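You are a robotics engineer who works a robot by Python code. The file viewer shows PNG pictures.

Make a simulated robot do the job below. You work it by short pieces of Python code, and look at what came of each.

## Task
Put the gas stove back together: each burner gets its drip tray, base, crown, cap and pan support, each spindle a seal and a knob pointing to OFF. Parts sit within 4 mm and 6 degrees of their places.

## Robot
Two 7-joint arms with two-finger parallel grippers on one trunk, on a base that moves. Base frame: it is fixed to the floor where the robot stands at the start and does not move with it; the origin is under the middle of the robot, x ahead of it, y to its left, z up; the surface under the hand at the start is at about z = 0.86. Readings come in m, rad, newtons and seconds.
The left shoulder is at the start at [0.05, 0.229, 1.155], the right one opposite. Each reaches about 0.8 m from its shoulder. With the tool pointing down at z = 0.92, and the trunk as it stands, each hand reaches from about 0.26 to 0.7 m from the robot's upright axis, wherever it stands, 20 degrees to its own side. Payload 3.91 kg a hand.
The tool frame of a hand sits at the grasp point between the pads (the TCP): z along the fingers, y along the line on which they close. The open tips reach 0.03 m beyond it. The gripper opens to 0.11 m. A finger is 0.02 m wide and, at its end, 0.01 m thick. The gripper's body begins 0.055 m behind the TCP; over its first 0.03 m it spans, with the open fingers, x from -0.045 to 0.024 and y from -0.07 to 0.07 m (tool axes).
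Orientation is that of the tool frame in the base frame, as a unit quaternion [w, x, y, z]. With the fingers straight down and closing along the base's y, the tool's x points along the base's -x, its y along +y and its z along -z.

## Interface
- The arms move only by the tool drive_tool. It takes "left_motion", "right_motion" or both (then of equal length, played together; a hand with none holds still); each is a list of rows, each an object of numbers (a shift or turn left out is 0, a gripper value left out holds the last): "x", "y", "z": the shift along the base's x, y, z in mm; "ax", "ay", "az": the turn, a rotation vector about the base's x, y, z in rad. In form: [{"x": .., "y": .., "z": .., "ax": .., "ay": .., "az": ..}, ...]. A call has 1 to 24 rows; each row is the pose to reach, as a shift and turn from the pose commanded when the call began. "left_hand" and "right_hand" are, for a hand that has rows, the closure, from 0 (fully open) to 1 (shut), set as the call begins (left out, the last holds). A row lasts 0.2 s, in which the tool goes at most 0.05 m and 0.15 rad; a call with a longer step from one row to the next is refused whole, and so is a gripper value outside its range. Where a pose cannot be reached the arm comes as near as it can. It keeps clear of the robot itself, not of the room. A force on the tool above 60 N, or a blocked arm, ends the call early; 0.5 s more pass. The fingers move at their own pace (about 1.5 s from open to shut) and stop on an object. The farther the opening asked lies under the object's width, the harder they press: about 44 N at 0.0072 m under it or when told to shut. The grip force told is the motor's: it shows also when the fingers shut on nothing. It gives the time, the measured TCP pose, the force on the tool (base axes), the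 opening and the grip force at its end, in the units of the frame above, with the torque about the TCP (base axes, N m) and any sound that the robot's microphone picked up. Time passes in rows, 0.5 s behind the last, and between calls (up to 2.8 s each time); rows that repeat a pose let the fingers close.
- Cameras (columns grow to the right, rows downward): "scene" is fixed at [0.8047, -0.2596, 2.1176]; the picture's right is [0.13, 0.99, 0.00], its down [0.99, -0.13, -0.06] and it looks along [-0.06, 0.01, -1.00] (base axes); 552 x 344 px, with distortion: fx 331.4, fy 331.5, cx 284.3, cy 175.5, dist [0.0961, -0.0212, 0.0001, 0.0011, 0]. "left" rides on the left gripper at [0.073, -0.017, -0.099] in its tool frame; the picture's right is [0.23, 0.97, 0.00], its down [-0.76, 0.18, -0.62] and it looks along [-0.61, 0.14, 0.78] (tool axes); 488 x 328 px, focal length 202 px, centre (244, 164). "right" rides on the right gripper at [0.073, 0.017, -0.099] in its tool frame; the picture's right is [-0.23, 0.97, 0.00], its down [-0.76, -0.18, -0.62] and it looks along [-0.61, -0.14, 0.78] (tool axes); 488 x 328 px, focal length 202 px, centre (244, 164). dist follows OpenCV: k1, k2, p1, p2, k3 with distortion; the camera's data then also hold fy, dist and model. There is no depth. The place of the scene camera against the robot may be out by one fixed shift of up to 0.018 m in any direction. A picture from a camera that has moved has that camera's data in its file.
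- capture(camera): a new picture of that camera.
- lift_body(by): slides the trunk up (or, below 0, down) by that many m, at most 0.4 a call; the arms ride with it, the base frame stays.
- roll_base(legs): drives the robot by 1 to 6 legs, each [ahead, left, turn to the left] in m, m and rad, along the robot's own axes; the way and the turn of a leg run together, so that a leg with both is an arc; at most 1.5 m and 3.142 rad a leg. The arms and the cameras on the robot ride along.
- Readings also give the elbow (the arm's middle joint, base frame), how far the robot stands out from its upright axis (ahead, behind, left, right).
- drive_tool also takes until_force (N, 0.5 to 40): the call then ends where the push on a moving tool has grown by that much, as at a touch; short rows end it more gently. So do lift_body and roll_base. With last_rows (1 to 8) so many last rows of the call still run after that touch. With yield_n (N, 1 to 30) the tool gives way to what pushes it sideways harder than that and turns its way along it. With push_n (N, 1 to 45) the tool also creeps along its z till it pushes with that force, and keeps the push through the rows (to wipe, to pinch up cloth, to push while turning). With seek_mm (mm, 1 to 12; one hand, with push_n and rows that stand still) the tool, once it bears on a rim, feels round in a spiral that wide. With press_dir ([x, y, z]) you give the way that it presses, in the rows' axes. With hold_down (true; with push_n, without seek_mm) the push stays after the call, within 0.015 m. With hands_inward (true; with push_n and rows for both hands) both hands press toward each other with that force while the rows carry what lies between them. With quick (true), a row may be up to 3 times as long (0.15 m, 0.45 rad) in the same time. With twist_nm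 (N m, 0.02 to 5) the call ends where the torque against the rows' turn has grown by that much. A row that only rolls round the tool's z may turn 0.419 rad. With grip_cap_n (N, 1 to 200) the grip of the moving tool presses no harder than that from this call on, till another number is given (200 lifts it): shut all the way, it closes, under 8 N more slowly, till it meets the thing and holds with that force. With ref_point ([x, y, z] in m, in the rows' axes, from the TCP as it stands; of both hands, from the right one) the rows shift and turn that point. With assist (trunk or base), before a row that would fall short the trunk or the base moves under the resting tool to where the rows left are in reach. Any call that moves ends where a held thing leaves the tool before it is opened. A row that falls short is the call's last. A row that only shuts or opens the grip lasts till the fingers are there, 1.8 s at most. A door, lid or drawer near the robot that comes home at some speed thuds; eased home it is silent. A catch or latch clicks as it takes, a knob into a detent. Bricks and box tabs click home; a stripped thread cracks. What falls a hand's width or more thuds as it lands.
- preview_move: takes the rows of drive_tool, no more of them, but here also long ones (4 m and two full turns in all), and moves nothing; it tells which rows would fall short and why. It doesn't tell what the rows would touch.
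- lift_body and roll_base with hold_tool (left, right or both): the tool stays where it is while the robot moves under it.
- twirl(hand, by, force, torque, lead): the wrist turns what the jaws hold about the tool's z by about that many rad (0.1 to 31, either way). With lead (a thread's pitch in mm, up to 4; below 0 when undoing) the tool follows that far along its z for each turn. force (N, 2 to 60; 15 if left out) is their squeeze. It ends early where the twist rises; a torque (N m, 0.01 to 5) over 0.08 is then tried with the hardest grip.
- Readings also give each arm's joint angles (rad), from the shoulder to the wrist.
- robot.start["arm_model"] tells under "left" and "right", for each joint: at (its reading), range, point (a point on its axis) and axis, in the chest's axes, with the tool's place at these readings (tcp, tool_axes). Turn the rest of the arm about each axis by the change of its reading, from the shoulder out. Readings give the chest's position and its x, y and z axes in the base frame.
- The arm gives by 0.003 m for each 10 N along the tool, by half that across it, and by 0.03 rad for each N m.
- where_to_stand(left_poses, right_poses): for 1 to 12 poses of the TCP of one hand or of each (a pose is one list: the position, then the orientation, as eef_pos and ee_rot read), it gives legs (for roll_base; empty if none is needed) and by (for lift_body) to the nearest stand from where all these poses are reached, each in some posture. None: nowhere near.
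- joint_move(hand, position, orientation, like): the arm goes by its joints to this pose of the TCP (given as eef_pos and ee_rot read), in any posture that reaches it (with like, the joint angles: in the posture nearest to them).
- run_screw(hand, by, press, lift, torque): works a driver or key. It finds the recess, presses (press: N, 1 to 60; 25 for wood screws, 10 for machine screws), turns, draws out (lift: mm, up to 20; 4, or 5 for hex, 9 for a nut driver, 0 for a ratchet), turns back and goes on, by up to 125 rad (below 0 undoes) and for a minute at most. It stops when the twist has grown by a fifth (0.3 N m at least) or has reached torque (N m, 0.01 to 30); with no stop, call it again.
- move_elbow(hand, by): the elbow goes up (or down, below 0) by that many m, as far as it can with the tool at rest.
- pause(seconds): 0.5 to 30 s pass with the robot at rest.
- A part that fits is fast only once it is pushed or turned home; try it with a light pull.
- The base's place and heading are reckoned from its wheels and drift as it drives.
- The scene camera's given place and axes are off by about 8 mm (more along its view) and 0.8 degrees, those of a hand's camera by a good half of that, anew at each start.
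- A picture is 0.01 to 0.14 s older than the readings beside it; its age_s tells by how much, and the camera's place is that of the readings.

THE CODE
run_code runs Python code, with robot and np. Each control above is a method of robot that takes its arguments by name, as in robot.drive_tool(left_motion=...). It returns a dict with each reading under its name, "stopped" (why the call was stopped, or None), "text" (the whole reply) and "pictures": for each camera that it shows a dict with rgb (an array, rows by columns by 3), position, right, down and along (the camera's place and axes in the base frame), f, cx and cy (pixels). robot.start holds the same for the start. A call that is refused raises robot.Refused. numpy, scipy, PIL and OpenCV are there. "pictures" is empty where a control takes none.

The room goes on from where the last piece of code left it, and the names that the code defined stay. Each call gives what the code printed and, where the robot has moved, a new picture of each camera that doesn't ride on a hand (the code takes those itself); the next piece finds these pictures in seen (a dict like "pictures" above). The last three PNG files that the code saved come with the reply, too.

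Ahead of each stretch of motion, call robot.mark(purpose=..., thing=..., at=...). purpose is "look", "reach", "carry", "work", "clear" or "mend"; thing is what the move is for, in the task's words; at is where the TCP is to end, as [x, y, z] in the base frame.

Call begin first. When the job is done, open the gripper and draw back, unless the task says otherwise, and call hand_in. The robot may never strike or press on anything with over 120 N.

Request:
begin()

```text
The code runs in /workdir/runs/start0.
t: 0.0
left_eef_pos: [0.4076, 0.0855, 1.1654]
left_ee_rot: [0.0, -0.001, 1.0, 0.001]
left_force: [-0.7, 0.6, 0.1]
left_torque: [-0.03, -0.04, 0.02]
left_gripper_width: 0.1099
left_gripper_force: 0.0
left_joint angles: [1.913, 0.478, -1.358, 1.695, -1.206, 1.887, -1.833]
left_elbow: [0.3182, 0.3526, 1.2603]
right_eef_pos: [0.3734, -0.3027, 1.146]
right_ee_rot: [0.0, 0.001, 1.0, 0.001]
right_force: [-0.4, -0.1, -0.5]
right_torque: [0.04, 0.0, 0.01]
right_gripper_width: 0.1101
right_gripper_force: 0.1
right_joint angles: [-0.326, 2.194, 0.63, 1.939, -0.946, 1.553, -2.48]
right_elbow: [0.1268, -0.4748, 1.33]
trunk travel left (down, up): [-0.375, 0.128]
robot x, y, heading: [0.0011, 0.0003, -0.001]
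stands out: [0.453, 0.295, 0.418, 0.549]
chest position: [-0.0011, -0.0001, 1.1558]
chest axes: [[1.0, 0.0, 0.0], [0.0, 1.0, 0.0], [0.0, 0.0, 1.0]]
at 0 s; pictures: scene
```

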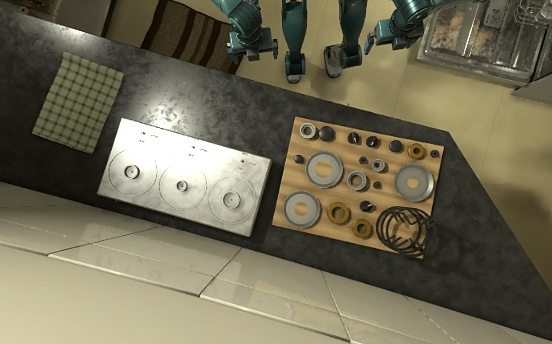

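```python
import numpy as np, cv2, os, json
from PIL import Image
print(robot.start.keys())
print({k:(v if k!='pictures' else None) for k,v in robot.start.items() if k not in ('text',)})
p = robot.start['pictures']['scene']
print({k:v for k,v in p.items() if k!='rgb'})
im = p['rgb']
Image.fromarray(im).resize((im.shape[1]*3, im.shape[0]*3), Image.LANCZOS).save('scene0.png')
for c in ['left','right']:
    r = robot.capture(camera=c)
    q = r['pictures'][c]
    print(c, {k:v for k,v in q.items() if k!='rgb'})
    Image.fromarray(q['rgb']).resize((976,656), Image.LANCZOS).save(f'{c}0.png')
```

```text
dict_keys(['stopped', 'text', 't', 'left_eef_pos', 'left_ee_rot', 'left_force', 'left_torque', 'left_gripper_width', 'left_gripper_force', 'left_joint angles', 'left_elbow', 'right_eef_pos', 'right_ee_rot', 'right_force', 'right_torque', 'right_gripper_width', 'right_gripper_force', 'right_joint angles', 'right_elbow', 'trunk travel left (down, up)', 'robot x, y, heading', 'stands out', 'chest position', 'chest axes', 'pictures', 'arm_model'])
{'stopped': None, 't': 0.0, 'left_eef_pos': [0.4076, 0.0855, 1.1654], 'left_ee_rot': [0.0, -0.001, 1.0, 0.001], 'left_force': [-0.7, 0.6, 0.1], 'left_torque': [-0.03, -0.04, 0.02], 'left_gripper_width': 0.1099, 'left_gripper_force': 0.0, 'left_joint angles': [1.913, 0.478, -1.358, 1.695, -1.206, 1.887, -1.833], 'left_elbow': [0.3182, 0.3526, 1.2603], 'right_eef_pos': [0.3734, -0.3027, 1.146], 'right_ee_rot': [0.0, 0.001, 1.0, 0.001], 'right_force': [-0.4, -0.1, -0.5], 'right_torque': [0.04, 0.0, 0.01], 'right_gripper_width': 0.1101, 'right_gripper_force': 0.1, 'right_joint angles': [-0.326, 2.194, 0.63, 1.939, -0.946, 1.553, -2.48], 'right_elbow': [0.1268, -0.4748, 1.33], 'trunk travel left (down, up)': [-0.375, 0.128], 'robot x, y, heading':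 [0.0011, 0.0003, -0.001], 'stands out': [0.453, 0.295, 0.418, 0.549], 'chest position': [-0.0011, -0.0001, 1.1558], 'chest axes': [[1.0, 0.0, 0.0], [0.0, 1.0, 0.0], [0.0, 0.0, 1.0]], 'pictures': None, 'arm_model': {'left': {'at': [1.9134, 0.47787, -1.35699, 1.69402, -1.20585, 1.88705, -1.83207], 'range': [[-1.15192, 2.96706], [-0.40143, 2.56563], [-2.56563, 2.56563], [0.03491, 2.51327], [-2.86234, 2.86234], [-2.00713, 2.00713], [-3.00197, 3.00197]], 'point': [[0.05, 0.1646, 0.0], [0.05, 0.229, 0.0], [0.1278, 0.2718, 0.0277], [0.3163, 0.3542, 0.0995], [0.3574, 0.2731, 0.1362], [0.4078, 0.0859, 0.1997], [0.4078, 0.0859, 0.1447]], 'axis': [[0.0, -1.0, 0.0], [-0.336, 0.0, 0.9419], [-0.8363, -0.4599, -0.2984], [0.4203, -0.1884, -0.8876], [-0.2466, 0.9177, -0.3115], [0.9657, 0.2595, 0.0], [-0.0002, 0.0005, 1.0]], 'slides': [False, False, False, False, False, False, False], 'tcp': [0.4078, 0.0858, 0.0097], 'tool_axes': [[-1.0, -0.0012, -0.0002], [-0.0012, 1.0, -0.0005], [0.0002, -0.0005, -1.0]]}, 'right': {'at': [-0.3255, 2.19318, 0.62919, 1.93941, -0.94597, 1.55299, -2.48064], 'range': [[-1.15192, 2.96706], [-0.40143, 2.56563], [-2.56563, 2.56563], [0.03491, 2.51327], [-2.86234, 2.86234], [-2.00713, 2.00713], [-3.00197, 3.00197]], 'point': [[0.05, -0.1646, 0.0], [0.05, -0.229, 0.0], [0.0673, -0.3046, 0.0514], [0.1262, -0.474, 0.1751], [0.2121, -0.4279, 0.1851], [0.3733, -0.3029, 0.1815], [0.3733, -0.3029, 0.1265]], 'axis': [[0.0, -1.0, 0.0], [-0.9475, 0.0, 0.3199], [0.1865, -0.8125, 0.5523], [-0.3475, 0.4713, 0.8107], [0.79, 0.6128, -0.0176], [-0.6129, 0.7902, -0.0005], [0.0005, -0.0003, -1.0]], 'slides': [False, False, False, False, False, False, False], 'tcp': [0.3734, -0.3029, -0.0085], 'tool_axes': [[-1.0, 0.0012, -0.0005], [0.0012, 1.0, -0.0003], [0.0005, -0.0003, -1.0]]}}}
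{'position': array([ 0.8047, -0.2596,  2.1176]), 'right': array([0.1282, 0.9917, 0.    ]), 'down': array([ 0.9901, -0.128 , -0.0578]), 'along': array([-0.0573,  0.0074, -0.9983]), 'f': 331.4, 'cx': 284.3, 'cy': 175.5, 'fy': 331.5, 'dist': array([ 0.0961, -0.0212,  0.0001,  0.0011,  0.    ]), 'model': 'radial', 'age_s': 0.041}
left {'position': array([0.3338, 0.0671, 1.263 ]), 'right': array([-0.2293,  0.9734, -0.0011]), 'down': array([0.7616, 0.1801, 0.6224]), 'along': array([ 0.606 ,  0.1419, -0.7826]), 'f': 201.7, 'cx': 244.0, 'cy': 164.0, 'age_s': 0.018}
right {'position': array([ 0.3002, -0.2858,  1.2462]), 'right': array([2.291e-01, 9.734e-01, 5.000e-04]), 'down': array([ 0.7603, -0.1794,  0.6243]), 'along': array([ 0.6078, -0.1426, -0.7811]), 'f': 201.7, 'cx': 244.0, 'cy': 164.0, 'age_s': 0.02}
at 0 s; pictures: scene0.png, left0.png, right0.png
```

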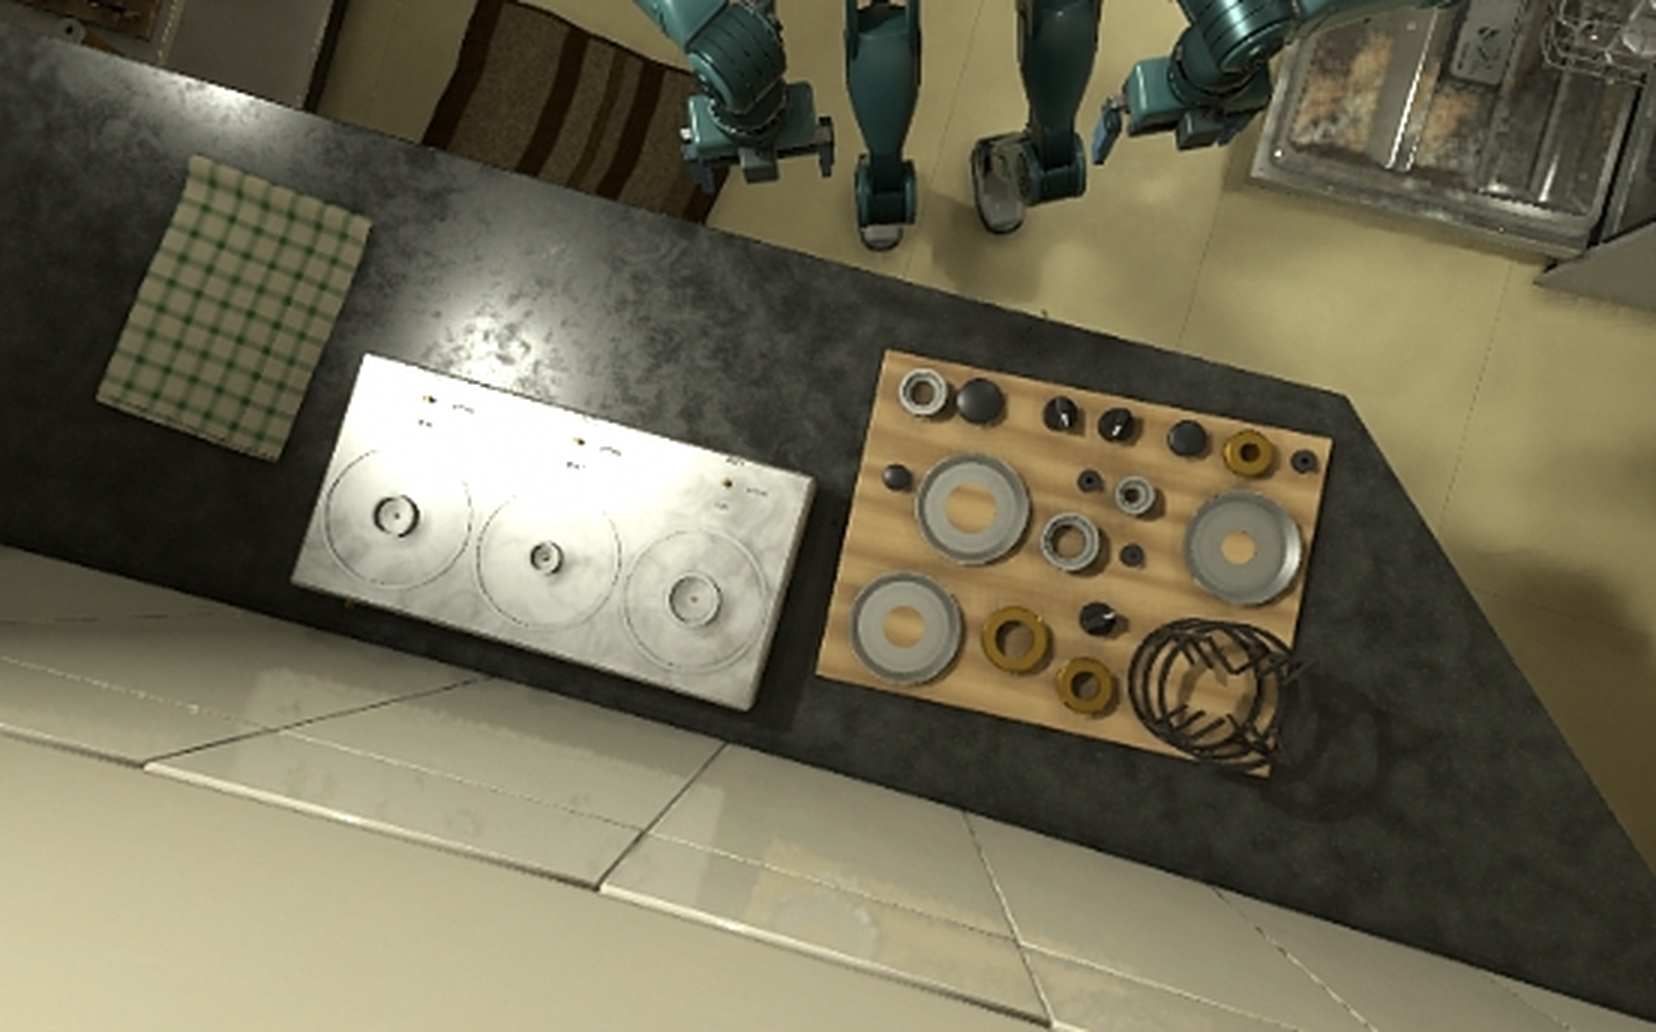

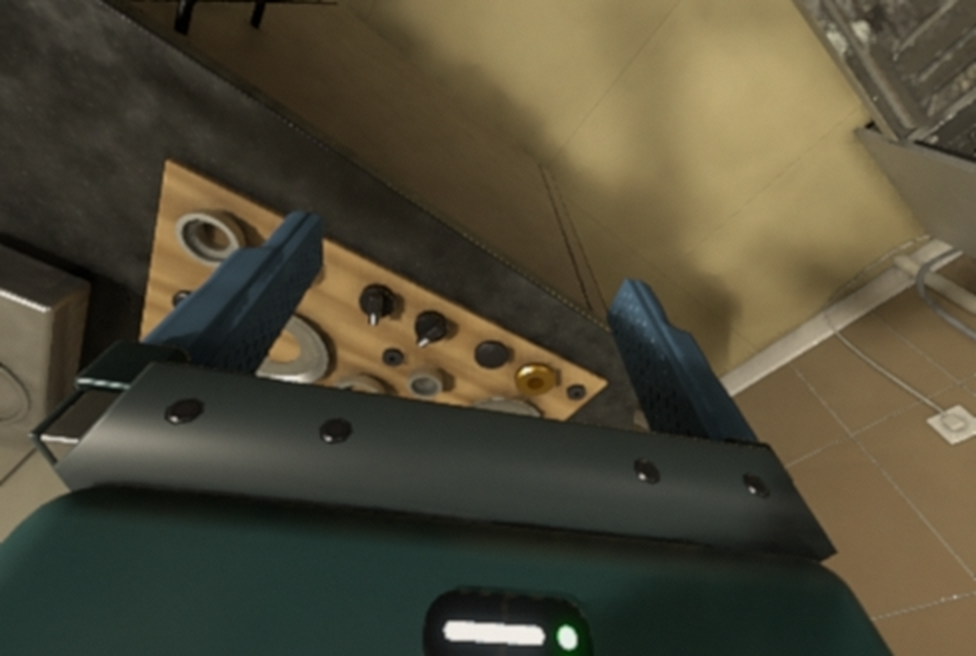

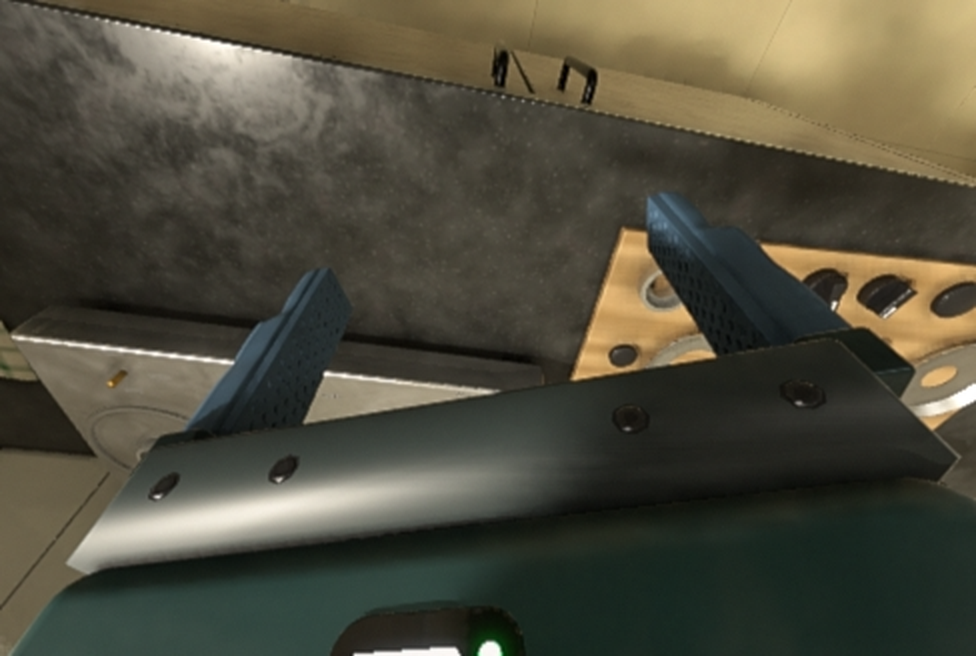

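```python
from scipy.spatial.transform import Rotation as Rot
def Kd(p):
    K=np.array([[p['f'],0,p['cx']],[0,p.get('fy',p['f']),p['cy']],[0,0,1.]])
    d=np.array(p.get('dist',np.zeros(5)),float)
    return K,d
def Rm(p): return np.array([p['right'],p['down'],p['along']],float)
def proj(p,P):
    P=np.asarray(P,float); sh=P.shape[:-1]
    Pc=(P.reshape(-1,3)-p['position'])@Rm(p).T
    K,d=Kd(p)
    x=Pc[:,0]/Pc[:,2]; y=Pc[:,1]/Pc[:,2]
    r2=x*x+y*y; k=1+d[0]*r2+d[1]*r2**2+d[4]*r2**3
    xd=x*k+2*d[2]*x*y+d[3]*(r2+2*x*x); yd=y*k+d[2]*(r2+2*y*y)+2*d[3]*x*y
    uv=np.stack([K[0,0]*xd+K[0,2],K[1,1]*yd+K[1,2]],-1)
    uv[Pc[:,2]<=0]=-1e4
    return uv.reshape(sh+(2,))
def ray(p,u,v):
    K,d=Kd(p)
    n=cv2.undistortPoints(np.array([[[u,v]]],float),K,d).ravel()
    r=Rm(p).T@np.array([n[0],n[1],1.]); return r/np.linalg.norm(r)
def hit(p,u,v,z):
    r=ray(p,u,v); t=(z-p['position'][2])/r[2]; return p['position']+t*r
def avgcap(cam,n=6):
    ps=[robot.capture(camera=cam)['pictures'][cam] for _ in range(n)]
    q=dict(ps[-1]); q['rgb']=np.mean([a['rgb'].astype(float) for a in ps],0).round().astype(np.uint8)
    return q
S0=avgcap('scene',12)
def crop(p,x0,y0,x1,y1,s,name,gamma=1.0):
    im=p['rgb'][y0:y1,x0:x1]
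    if gamma!=1.0: im=(255*(im/255.)**gamma).astype(np.uint8)
    im=cv2.resize(im,None,fx=s,fy=s,interpolation=cv2.INTER_CUBIC)
    Image.fromarray(im).save(name)
crop(S0,265,105,455,270,8,'a.png',0.8)
crop(S0,85,105,285,245,8,'b.png',1.5)
for uv in [(123,118),(272,159),(250,236),(97,193),(295,117),(444,146),(423,258),(272,224),(0,7),(448,131),(0,182),(551,339)]:
    print(uv,hit(S0,*uv,0.86).round(3))
```

```text
(123, 118) [ 0.44  -0.824  0.86 ]
(272, 159) [ 0.664 -0.289  0.86 ]
(250, 236) [ 0.941 -0.407  0.86 ]
(97, 193) [ 0.708 -0.945  0.86 ]
(295, 117) [ 0.515 -0.181  0.86 ]
(444, 146) [0.699 0.356 0.86 ]
(423, 258) [1.098 0.215 0.86 ]
(272, 224) [ 0.908 -0.32   0.86 ]
(0, 7) [-0.015 -1.206  0.86 ]
(448, 131) [0.646 0.378 0.86 ]
(0, 182) [ 0.624 -1.271  0.86 ]
(551, 339) [1.416 0.596 0.86 ]
at 0 s; pictures: a.png, b.png
```

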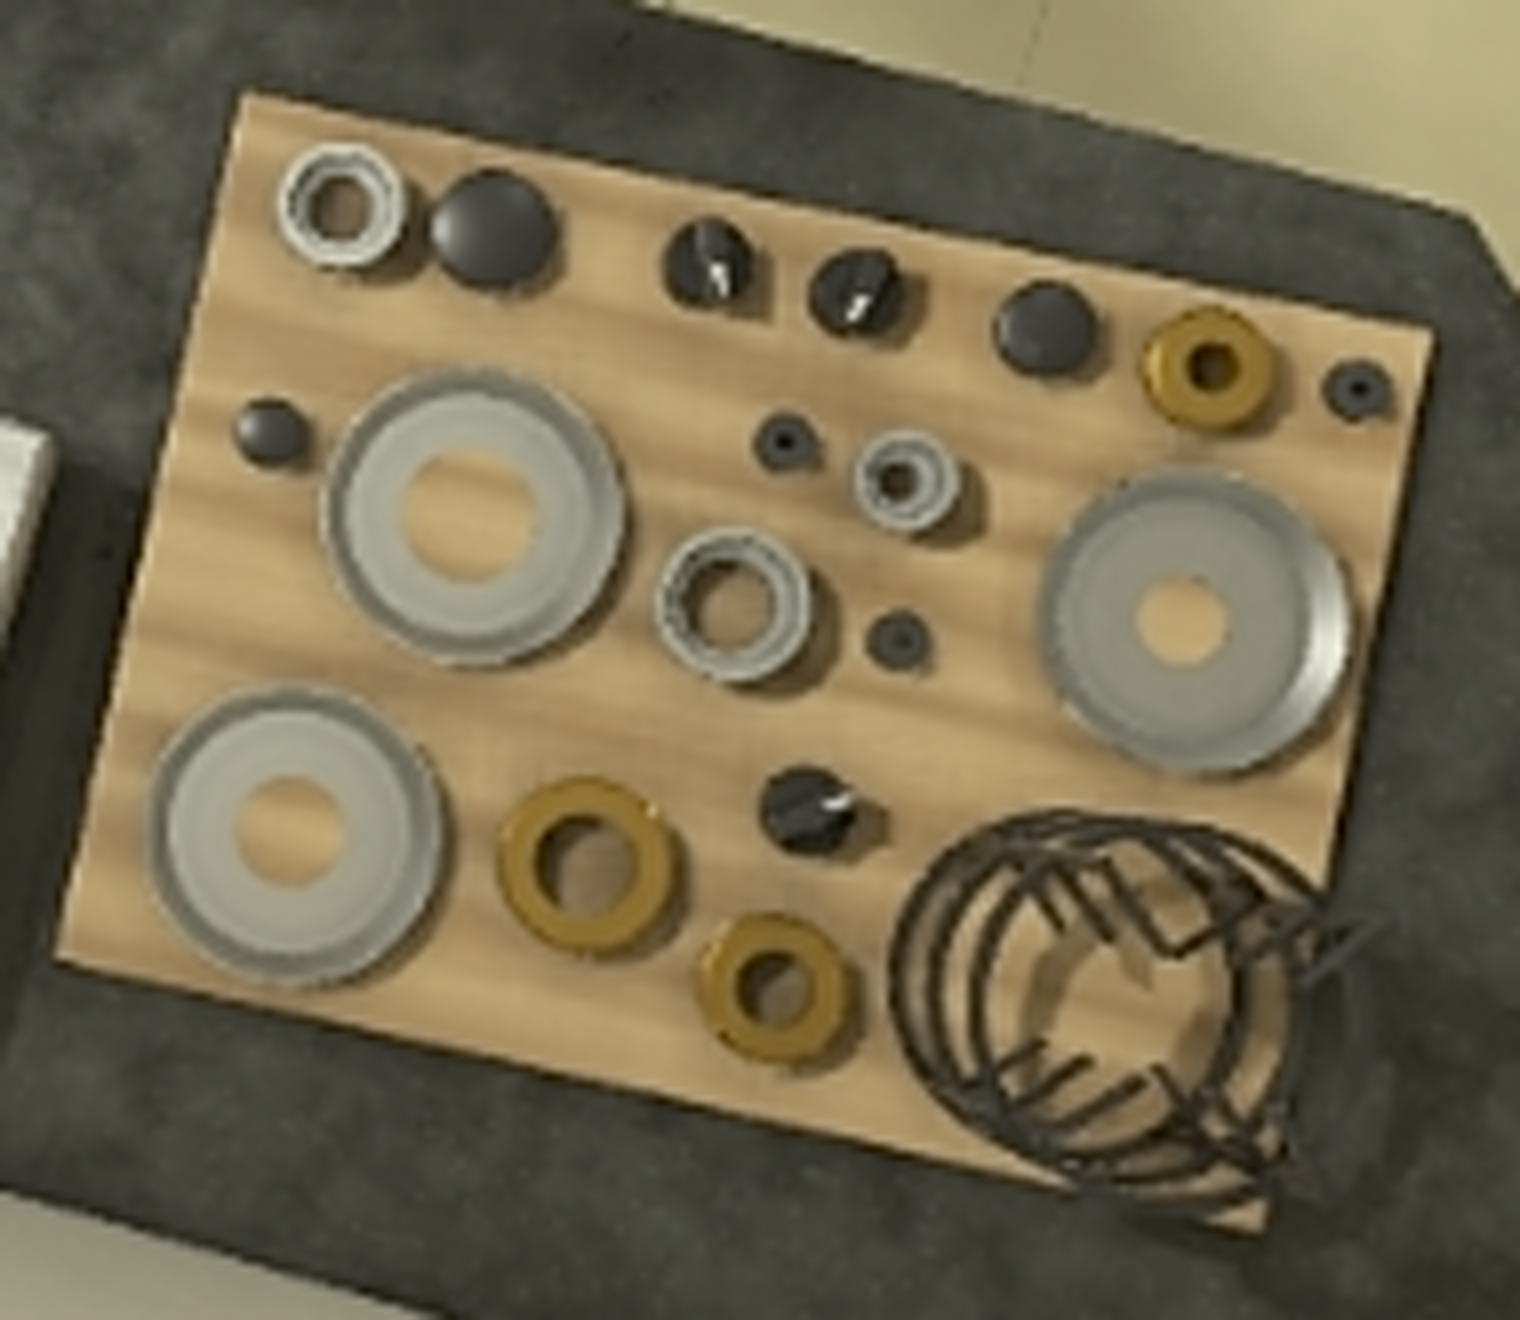

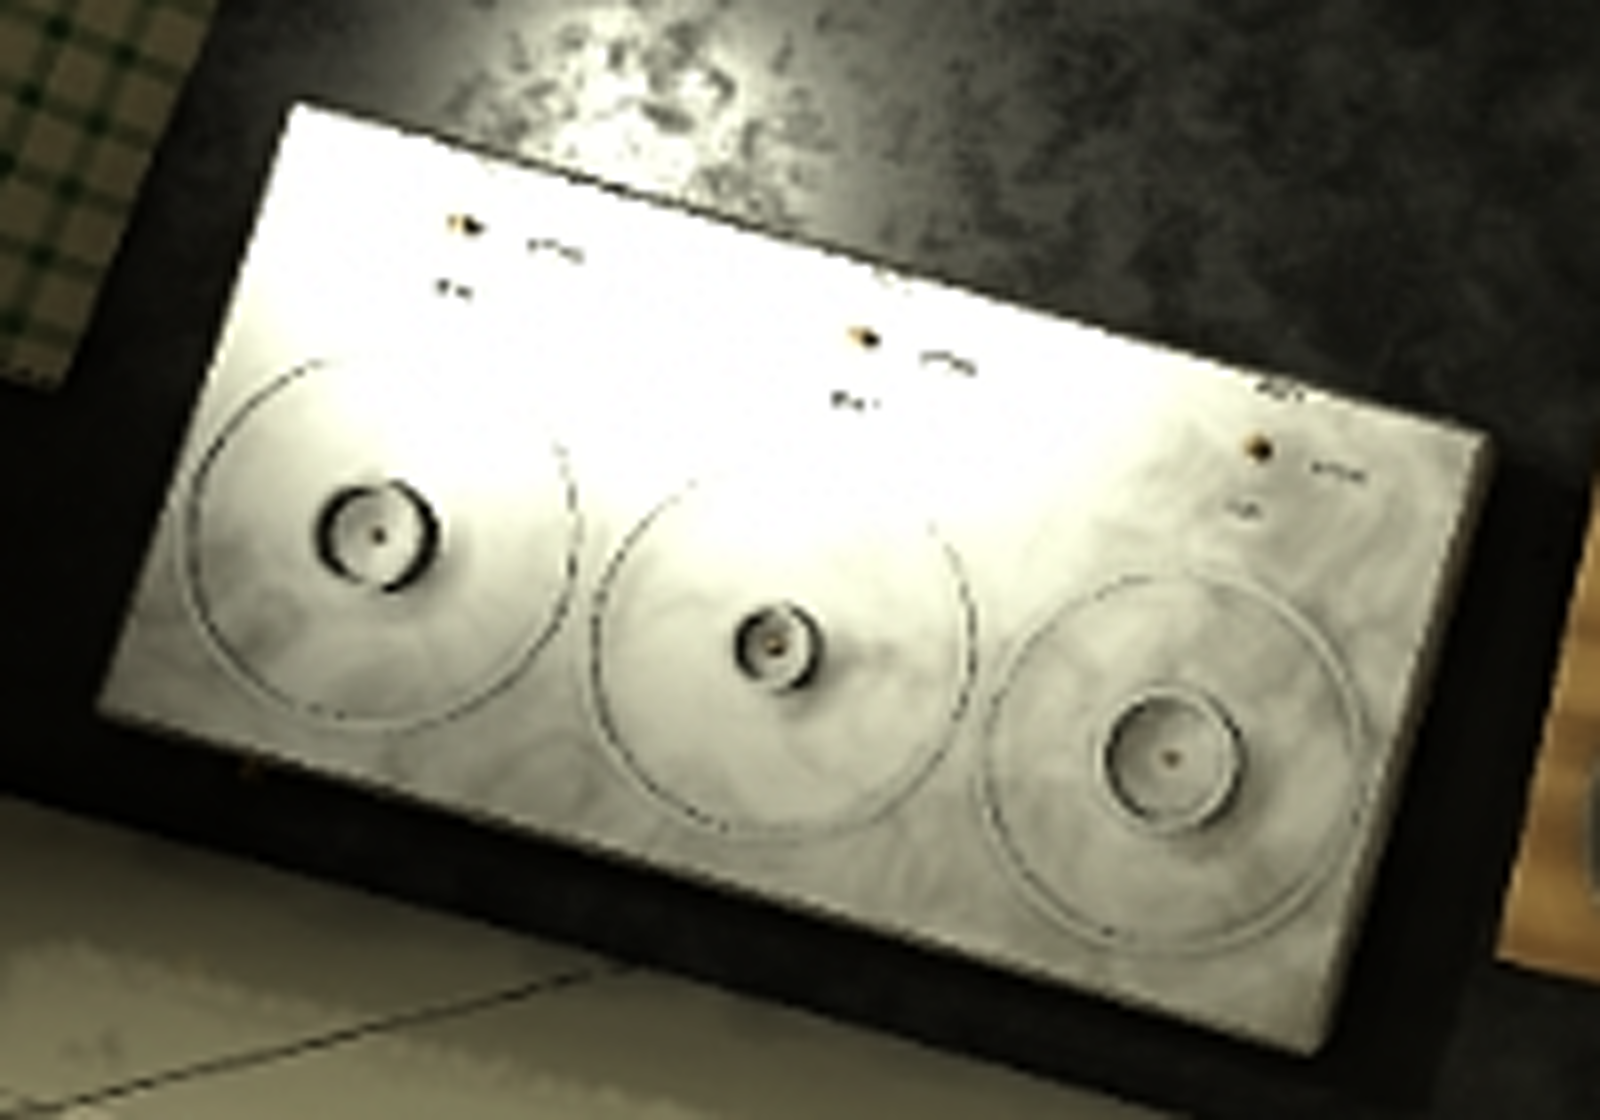

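```python
a=hit(S0,0,7,0.86); b=hit(S0,448,131,0.86)
t=(b-a)[:2]; t/=np.linalg.norm(t); n=np.array([t[1],-t[0]])
print('t',t,'n',n,'heading',np.arctan2(n[1],n[0]),'edge',n@a[:2])
def C(P): return np.array([n@P[:2],t@P[:2],P[2]])
def cb(x,y): return (265+(x+.5)/8-.5,105+(y+.5)/8-.5)
def cs(x,y): return (85+(x+.5)/8-.5,105+(y+.5)/8-.5)
px=dict(baseM=(342,205),capL=(495,230),knob1=(708,263),knob2=(855,293),capM=(1046,328),crownS=(1208,368),seal3=(1356,388),capS=(271,432),trayL=(472,515),seal1=(785,440),baseS=(906,481),trayS=(1195,620),baseL=(734,604),seal2=(899,638),trayM=(295,833),crownL=(587,864),knob3=(806,810),crownM=(775,987),sup=(1075,1000))
for k,v in px.items(): print(k,C(hit(S0,*cb(*v),0.89)).round(3),hit(S0,*cb(*v),0.89).round(3))
for k,v in dict(bM=(378,535),bS=(776,645),bL=(1171,758),s1=(466,223),s2=(866,337),s3=(1259,447),c1=(296,102),c2=(1488,432),c3=(1316,1054),c4=(97,712)).items(): print(k,C(hit(S0,*cs(*v),0.93)).round(3),hit(S0,*cs(*v),0.93).round(3))
for k,v,z in [('toeR',(293,83),0.03),('toeL',(333,78),0.03),('dw1',(417,60),0.2),('dw2',(528,85),0.2),('dw1',(417,60),0.4),('dw2',(528,85),0.4),('cab',(512,94),0.0),('wall',(0,182),.86),('wall',(551,339),.86),('cab',(50,255),1.45),('cab',(200,296),1.45)]:
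    print(k,C(hit(S0,*v,z)).round(3),hit(S0,*v,z).round(3))
# rectified view
def ortho(p,z,xr,yr,res,R2=None,o=np.zeros(2)):
    # image up = +x', image left=+y'
    xs=np.arange(xr[1],xr[0],-res); ys=np.arange(yr[1],yr[0],-res)
    X,Y=np.meshgrid(xs,ys,indexing='ij')
    XY=np.stack([X,Y],-1)
    if R2 is not None: XY=XY@R2+o
    P=np.concatenate([XY,np.full(X.shape+(1,),z)],-1)
    uv=proj(p,P).astype(np.float32)
    return cv2.remap(p['rgb'],uv[...,0],uv[...,1],cv2.INTER_CUBIC)
Image.fromarray(ortho(S0,0.88,(0.2,1.2),(-0.8,0.8),0.001,np.array([n,t]))).save('a.png')
L0=avgcap('left');R0=avgcap('right')
crop(L0,60,60,330,230,5,'b.png',0.8)
crop(R0,0,90,488,250,3,'c.png',0.8)
```

```text
t [0.38489583 0.92296002] n [ 0.92296002 -0.38489583] heading -0.3950949502505437 edge 0.4503091582512032
baseM [0.588 0.09  0.89 ] [ 0.577 -0.144  0.89 ]
capL [0.581 0.161 0.89 ] [ 0.598 -0.075  0.89 ]
knob1 [0.57 0.26 0.89] [0.627 0.021 0.89 ]
knob2 [0.566 0.329 0.89 ] [0.649 0.086 0.89 ]
capM [0.56  0.417 0.89 ] [0.677 0.169 0.89 ]
crownS [0.559 0.492 0.89 ] [0.705 0.239 0.89 ]
seal3 [0.551 0.557 0.89 ] [0.723 0.302 0.89 ]
capS [0.699 0.086 0.89 ] [ 0.678 -0.19   0.89 ]
trayL [0.712 0.185 0.89 ] [ 0.729 -0.103  0.89 ]
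seal1 [0.641 0.315 0.89 ] [0.713 0.045 0.89 ]
baseS [0.645 0.373 0.89 ] [0.739 0.096 0.89 ]
trayS [0.673 0.514 0.89 ] [0.819 0.216 0.89 ]
baseL [0.72  0.312 0.89 ] [0.785 0.011 0.89 ]
seal2 [0.716 0.388 0.89 ] [0.81  0.083 0.89 ]
trayM [0.876 0.145 0.89 ] [ 0.864 -0.204  0.89 ]
crownL [0.854 0.277 0.89 ] [ 0.895 -0.073  0.89 ]
knob3 [0.803 0.367 0.89 ] [0.883 0.03  0.89 ]
crownM [0.885 0.373 0.89 ] [0.96  0.004 0.89 ]
sup [0.854 0.504 0.89 ] [0.982 0.136 0.89 ]
bM [ 0.904 -0.471  0.93 ] [ 0.653 -0.783  0.93 ]
bS [ 0.906 -0.291  0.93 ] [ 0.724 -0.617  0.93 ]
bL [ 0.908 -0.109  0.93 ] [ 0.796 -0.45   0.93 ]
s1 [ 0.761 -0.474  0.93 ] [ 0.52 -0.73  0.93]
s2 [ 0.763 -0.291  0.93 ] [ 0.592 -0.563  0.93 ]
s3 [ 0.764 -0.109  0.93 ] [ 0.663 -0.395  0.93 ]
c1 [ 0.729 -0.559  0.93 ] [ 0.458 -0.797  0.93 ]
c2 [ 0.73  -0.012  0.93 ] [ 0.67  -0.292  0.93 ]
c3 [ 1.017 -0.012  0.93 ] [ 0.934 -0.402  0.93 ]
c4 [ 1.01  -0.563  0.93 ] [ 0.715 -0.908  0.93 ]
toeR [ 0.143 -0.064  0.03 ] [ 0.107 -0.114  0.03 ]
toeL [0.046 0.173 0.03 ] [0.109 0.142 0.03 ]
dw1 [-0.11   0.603  0.2  ] [0.131 0.599 0.2  ]
dw2 [-0.115  1.225  0.2  ] [0.365 1.175 0.2  ]
dw1 [-0.01   0.547  0.4  ] [0.201 0.509 0.4  ]
dw2 [-0.015  1.105  0.4  ] [0.411 1.025 0.4  ]
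cab [-0.138  1.269  0.   ] [0.361 1.225 0.   ]
wall [ 1.065 -0.933  0.86 ] [ 0.624 -1.271  0.86 ]
wall [1.078 1.095 0.86 ] [1.416 0.596 0.86 ]
cab [ 1.07  -0.332  1.45 ] [ 0.86  -0.718  1.45 ]
cab [ 1.075 -0.036  1.45 ] [ 0.978 -0.447  1.45 ]
at 0 s; pictures: a.png, b.png, c.png
```

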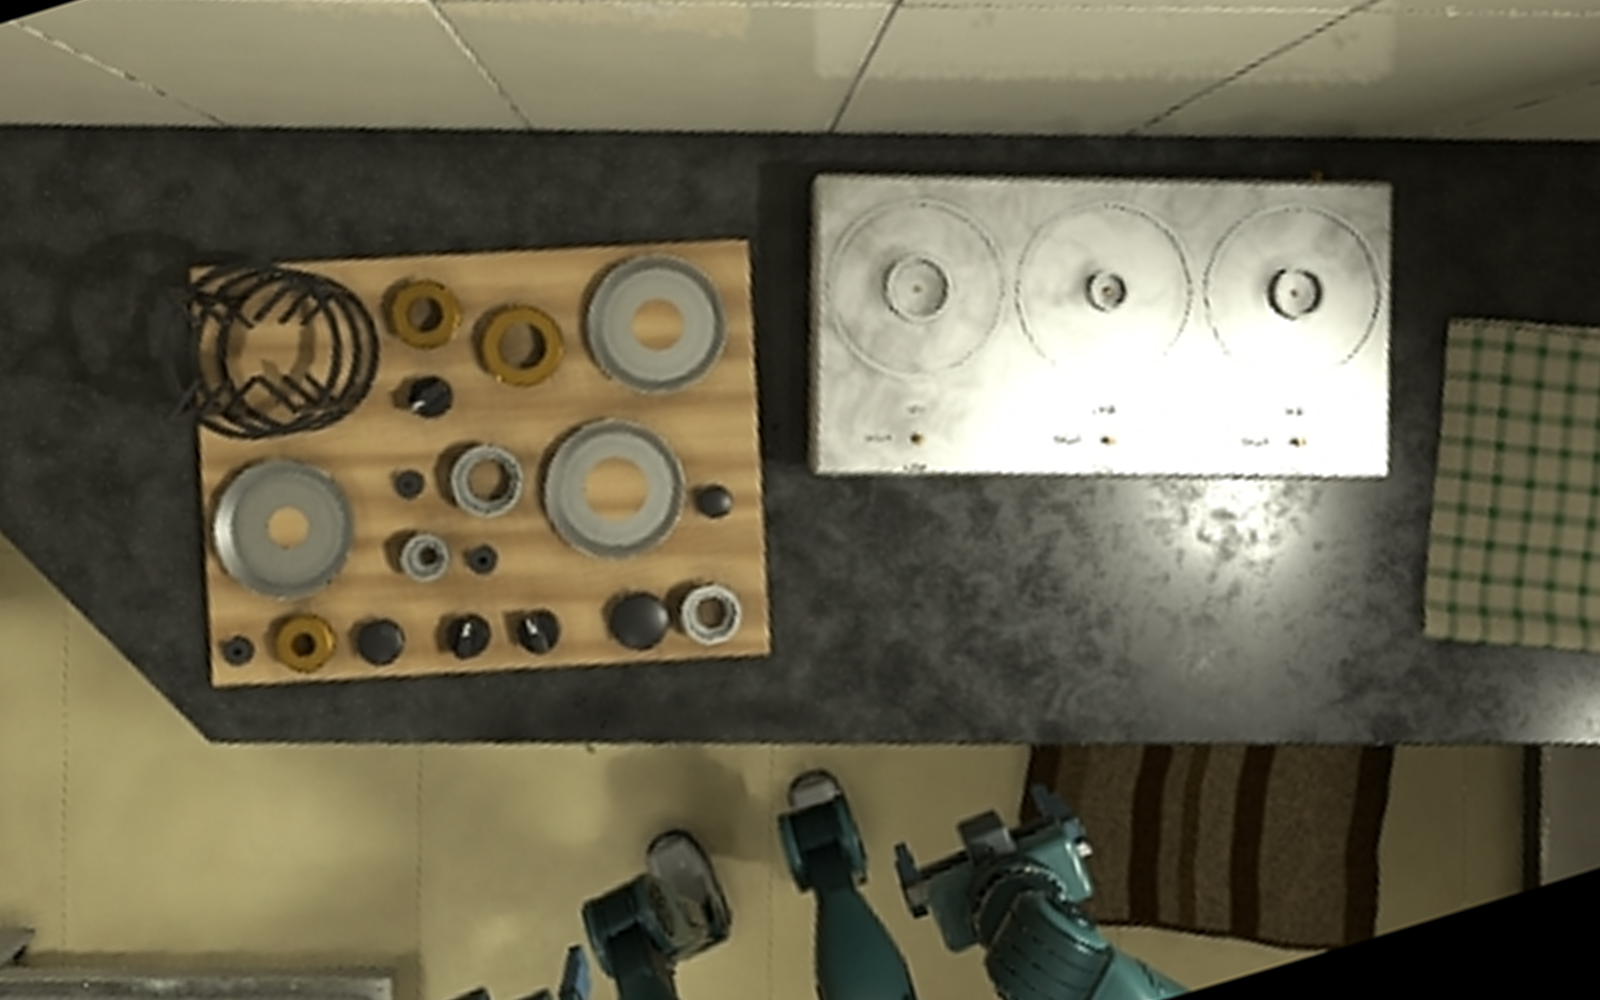

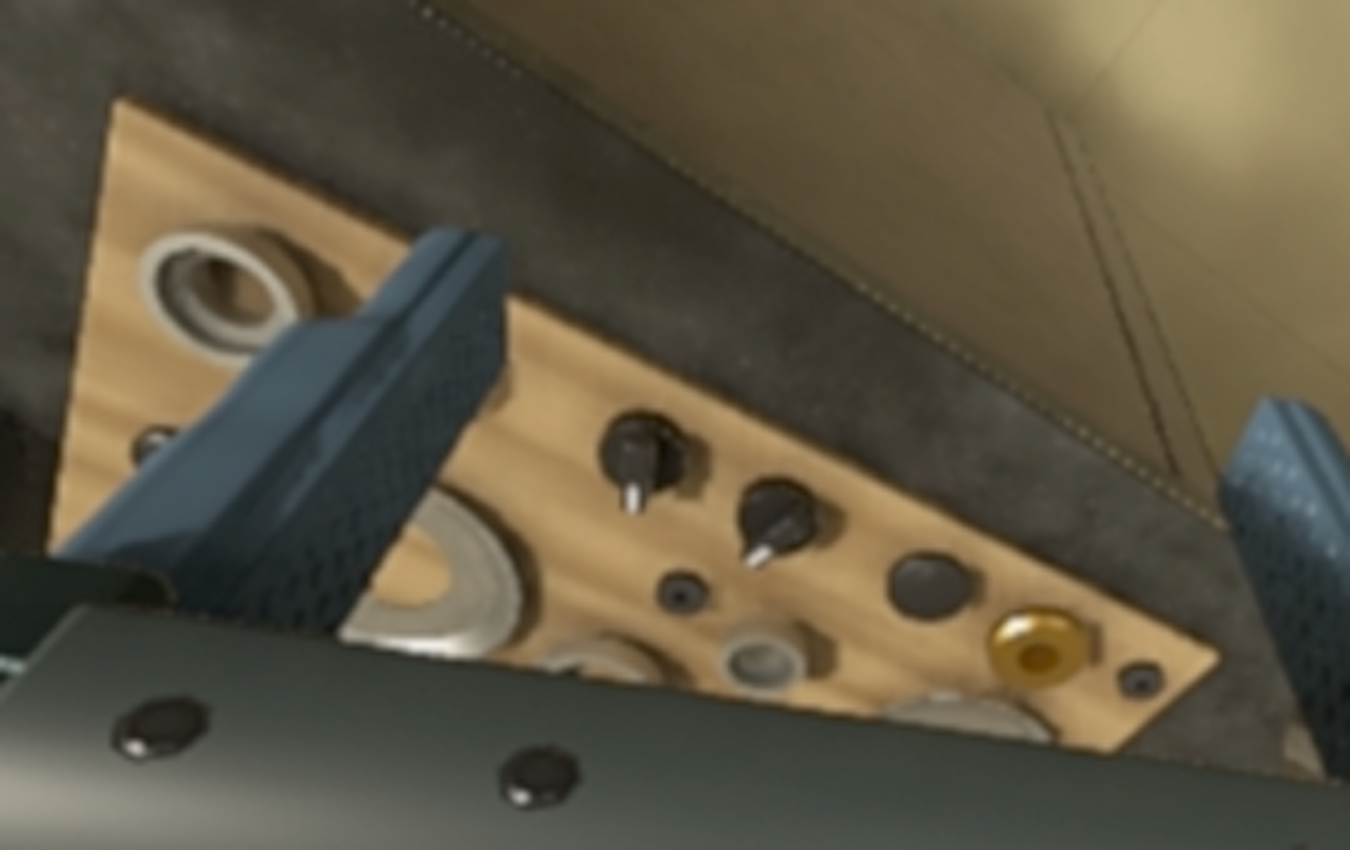

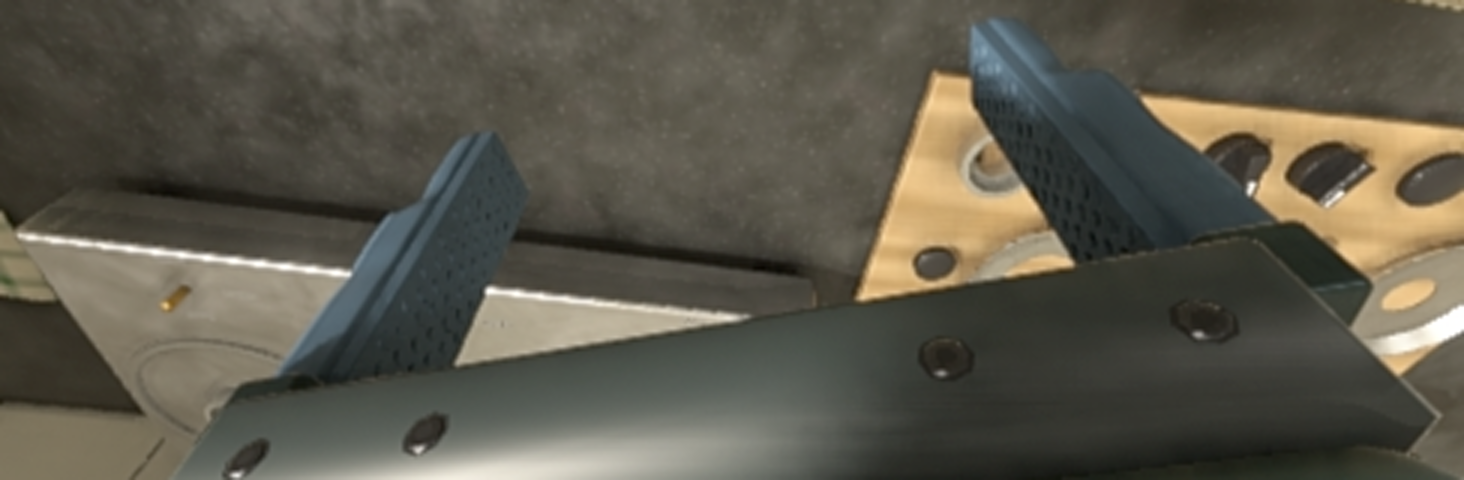

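```python
AM=robot.start['arm_model']
def rotm(ax,a):
    ax=np.asarray(ax,float); ax=ax/np.linalg.norm(ax)
    Kx=np.array([[0,-ax[2],ax[1]],[ax[2],0,-ax[0]],[-ax[1],ax[0],0]])
    return np.eye(3)+np.sin(a)*Kx+(1-np.cos(a))*Kx@Kx
def fk(h,q,jac=False):
    m=AM[h]; R=np.eye(3); p=np.zeros(3); axs=[];pts=[]
    for i in range(7):
        a=np.array(m['axis'][i]); c=np.array(m['point'][i])
        axs.append(R@a); pts.append(R@c+p)
        Ri=rotm(a,q[i]-m['at'][i]); p=p+R@(c-Ri@c); R=R@Ri
    P=R@np.array(m['tcp'])+p; Rt=R@np.array(m['tool_axes']).T
    if jac:
        J=np.array([np.r_[np.cross(a,P-c),a] for a,c in zip(axs,pts)]).T
        return P,Rt,J,pts
    return P,Rt
def Rz(a): return rotm([0,0,1],a)
RD=np.diag([-1.,1,-1])
def quat(R):
    x=Rot.from_matrix(R).as_quat(); return [float(x[3]),float(x[0]),float(x[1]),float(x[2])]
def q2R(q): return Rot.from_quat([q[1],q[2],q[3],q[0]]).as_matrix()
H0=np.arctan2(n[1],n[0])
def W(d,l,z): 
    xy=n*d+t*l; return np.array([xy[0],xy[1],z])
for h,P in [('right',W(.904,-.471,.97)),('right',W(.906,-.291,.97)),('right',W(.908,-.109,.97)),('left',W(.854,.504,.97)),('left',W(.908,-.109,.97))]:
    r=robot.where_to_stand(**{h+'_poses':[list(P)+quat(Rz(H0)@RD)]})
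    print(h,r['text'])
    if r.get('legs'): 
        print(r['legs'],r['by'], C(np.array([r['legs'][0][0],r['legs'][0][1],0])))
```

```text
right legs: [[0.0, -0.375, 0.0], [0.0, 0.0, 0.524]]
by: 0.0
[[0.0, -0.375, 0.0], [0.0, 0.0, 0.524]] 0.0 [ 0.14433593 -0.34611001  0.        ]
right legs: [[0.0, -0.375, 0.0], [0.0, 0.0, 1.047]]
by: 0.0
[[0.0, -0.375, 0.0], [0.0, 0.0, 1.047]] 0.0 [ 0.14433593 -0.34611001  0.        ]
right legs: [[0.15, 0.0, 0.0], [0.0, 0.0, 0.524]]
by: 0.0
[[0.15, 0.0, 0.0], [0.0, 0.0, 0.524]] 0.0 [0.138444   0.05773437 0.        ]
left legs: [[0.225, 0.15, 0.0], [0.0, 0.0, -1.047]]
by: 0.0
[[0.225, 0.15, 0.0], [0.0, 0.0, -1.047]] 0.0 [0.14993163 0.22504556 0.        ]
left legs: [[0.075, -0.15, 0.0], [0.0, 0.0, -1.571]]
by: 0.0
[[0.075, -0.15, 0.0], [0.0, 0.0, -1.571]] 0.0 [ 0.12695638 -0.10957682  0.        ]
at 0 s; pictures: scene
```

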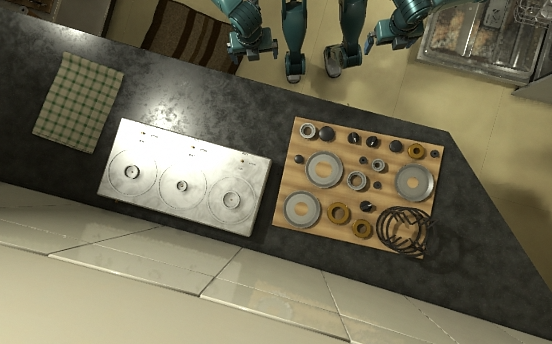

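```python
def standinfo(r):
    if r.get('legs') is None: return r['text']
    x=np.zeros(2);th=0
    for a,l,tu in r['legs']:
        x=x+np.array([[np.cos(th),-np.sin(th)],[np.sin(th),np.cos(th)]])@[a,l]; th+=tu
    return C(np.r_[x,0])[:2].round(3), round(np.degrees(th-H0),1), r['by']
for d in [0.7,0.75,0.8,0.85,0.9]:
    r=robot.where_to_stand(left_poses=[list(W(d,0.1,.97))+quat(Rz(H0)@RD)],right_poses=[list(W(d,-0.35,.97))+quat(Rz(H0)@RD)])
    print(d,standinfo(r))
crop(S0,200,0,460,110,6,'a.png',0.7)
```

```text
0.7 (array([ 0.127, -0.11 ]), np.float64(7.6), 0.0)
0.75 legs: None
by: None
0.8 legs: None
by: None
0.85 legs: None
by: None
0.9 legs: None
by: None
at 0 s; pictures: scene, a.png
```

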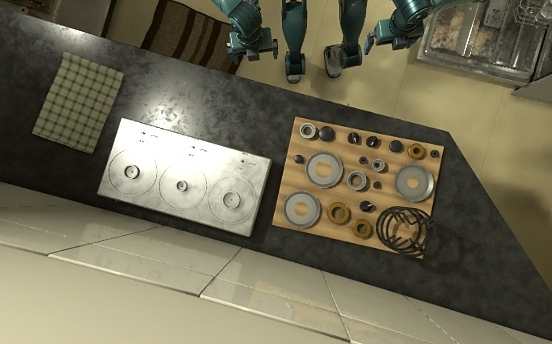

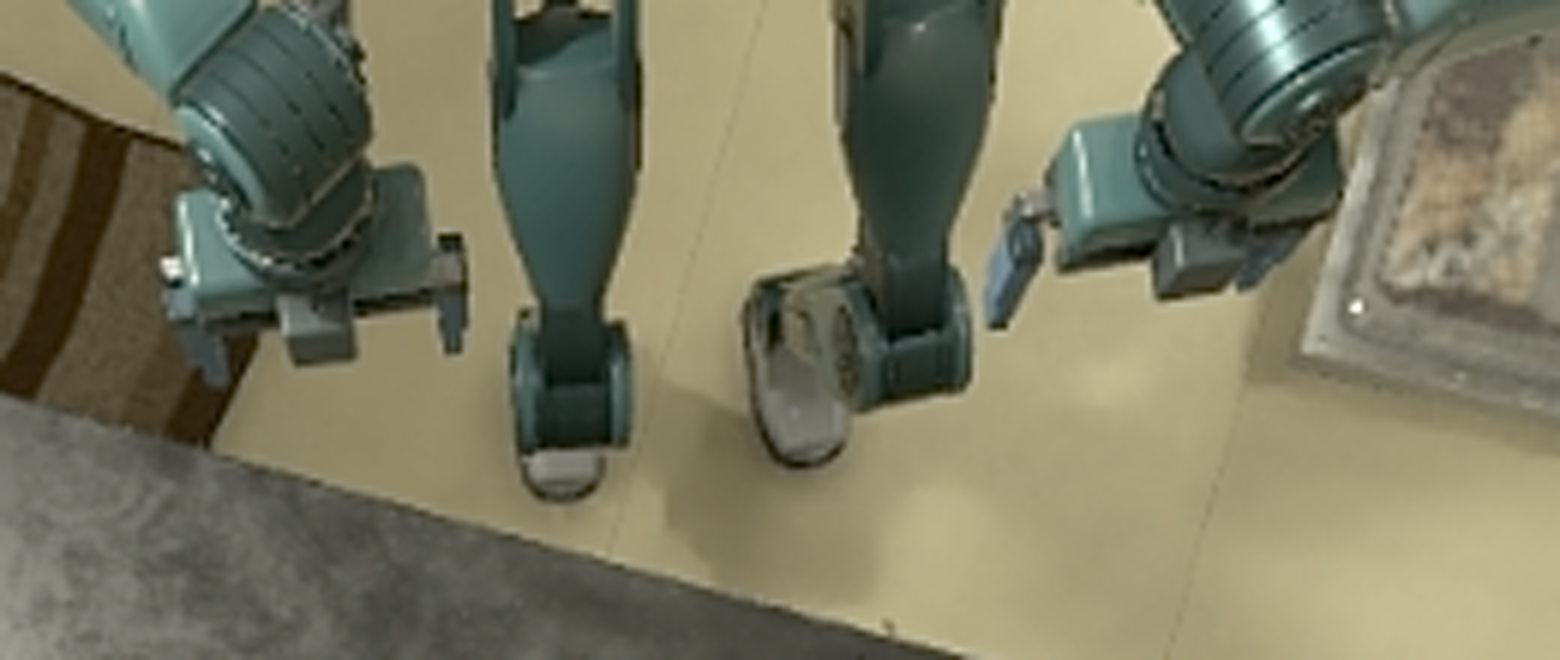

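```python
for z in [0.3,0.4,0.5]:
    print(z,[hit(S0,200+u/6,v/6,z).round(3) for u,v in [(515,450),(630,450),(850,410),(970,390)]])
print([hit(S0,200+u/6,v/6,0.03).round(3) for u,v in [(745,310),(860,270),(800,465),(560,500),(520,460),(605,460)]])
for h in ['left','right']:
  for d in [0.9,0.95,1.0,1.04]:
    for l in [-0.3,0.2]:
        r=robot.where_to_stand(**{h+'_poses':[list(W(d,l,.97))+quat(Rz(H0)@RD)]})
        print(h,d,l,standinfo(r))
```

```text
0.3 [array([ 0.148, -0.166,  0.3  ]), array([ 0.162, -0.061,  0.3  ]), array([0.153, 0.144, 0.3  ]), array([0.15 , 0.255, 0.3  ])]
0.4 [array([ 0.184, -0.171,  0.4  ]), array([ 0.197, -0.072,  0.4  ]), array([0.189, 0.122, 0.4  ]), array([0.186, 0.227, 0.4  ])]
0.5 [array([ 0.22 , -0.177,  0.5  ]), array([ 0.233, -0.083,  0.5  ]), array([0.224, 0.1  , 0.5  ]), array([0.222, 0.198, 0.5  ])]
[array([-0.065,  0.108,  0.03 ]), array([-0.09 ,  0.233,  0.03 ]), array([0.106, 0.145, 0.03 ]), array([ 0.109, -0.112,  0.03 ]), array([ 0.062, -0.149,  0.03 ]), array([ 0.074, -0.059,  0.03 ])]
left 0.9 -0.3 (array([ 0.144, -0.346]), np.float64(-67.4), 0.0)
left 0.9 0.2 (array([0.15 , 0.225]), np.float64(-67.4), 0.0)
left 0.95 -0.3 (array([ 0.144, -0.346]), np.float64(-67.4), 0.0)
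left 0.95 0.2 (array([0.15 , 0.225]), np.float64(-67.4), 0.0)
left 1.0 -0.3 legs: None
by: None
left 1.0 0.2 legs: None
by: None
left 1.04 -0.3 legs: None
by: None
left 1.04 0.2 legs: None
by: None
right 0.9 -0.3 (array([ 0.144, -0.346]), np.float64(82.6), 0.0)
right 0.9 0.2 (array([0.15 , 0.225]), np.float64(82.6), 0.0)
right 0.95 -0.3 (array([ 0.144, -0.346]), np.float64(82.6), 0.0)
right 0.95 0.2 (array([0.15 , 0.225]), np.float64(82.6), 0.0)
right 1.0 -0.3 legs: None
by: None
right 1.0 0.2 legs: None
by: None
right 1.04 -0.3 legs: None
by: None
right 1.04 0.2 legs: None
by: None
at 0 s; pictures: scene
```

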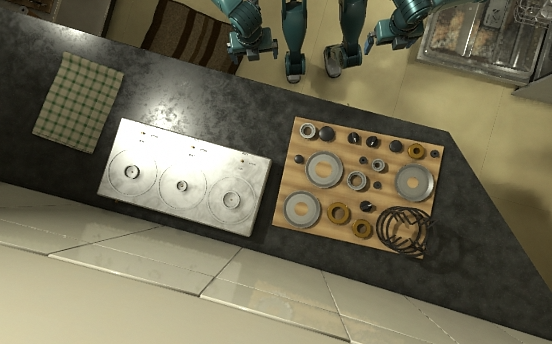

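```python
crop(R0,200,0,400,80,7,'a.png',0.7)
crop(L0,40,0,240,80,7,'b.png',0.6)
crop(S0,320,85,380,120,14,'c.png',0.8)
def tri(obs):
    A=np.zeros((3,3));b=np.zeros(3)
    for p,uv in obs:
        r=ray(p,*uv); M=np.eye(3)-np.outer(r,r); A+=M; b+=M@p['position']
    X=np.linalg.solve(A,b)
    return X,[np.round(proj(p,X)-uv,1) for p,uv in obs]
def ik(h,P,R,q0,it=200,freeyaw=False):
    q=np.array(q0,float); rg=np.array(AM[h]['range']); mid=rg.mean(1); hw=(rg[:,1]-rg[:,0])/2
    for i in range(it):
        p,Rt,J,_=fk(h,q,True)
        e=np.r_[P-p,0.3*Rot.from_matrix(R@Rt.T).as_rotvec()]; J=J.copy(); J[3:]*=0.3
        if freeyaw: e=np.r_[P-p,0.3*np.cross(Rt[:,2],R[:,2])[:2]]; J=J[:5]
        Ji=J.T@np.linalg.inv(J@J.T+1e-4*np.eye(len(e)))
        u=(q-mid)/hw
        dq=Ji@e+(np.eye(7)-Ji@J)@(-0.15*u**5)*(i<it-15)
        dq*=min(1,0.3/(np.abs(dq).max()+1e-9))
        q=np.clip(q+dq,rg[:,0],rg[:,1])
    p,Rt=fk(h,q)
    return q,np.linalg.norm(P-p),np.min(np.minimum(q-rg[:,0],rg[:,1]-q))
```

```text
at 0 s; pictures: a.png, b.png, c.png
```

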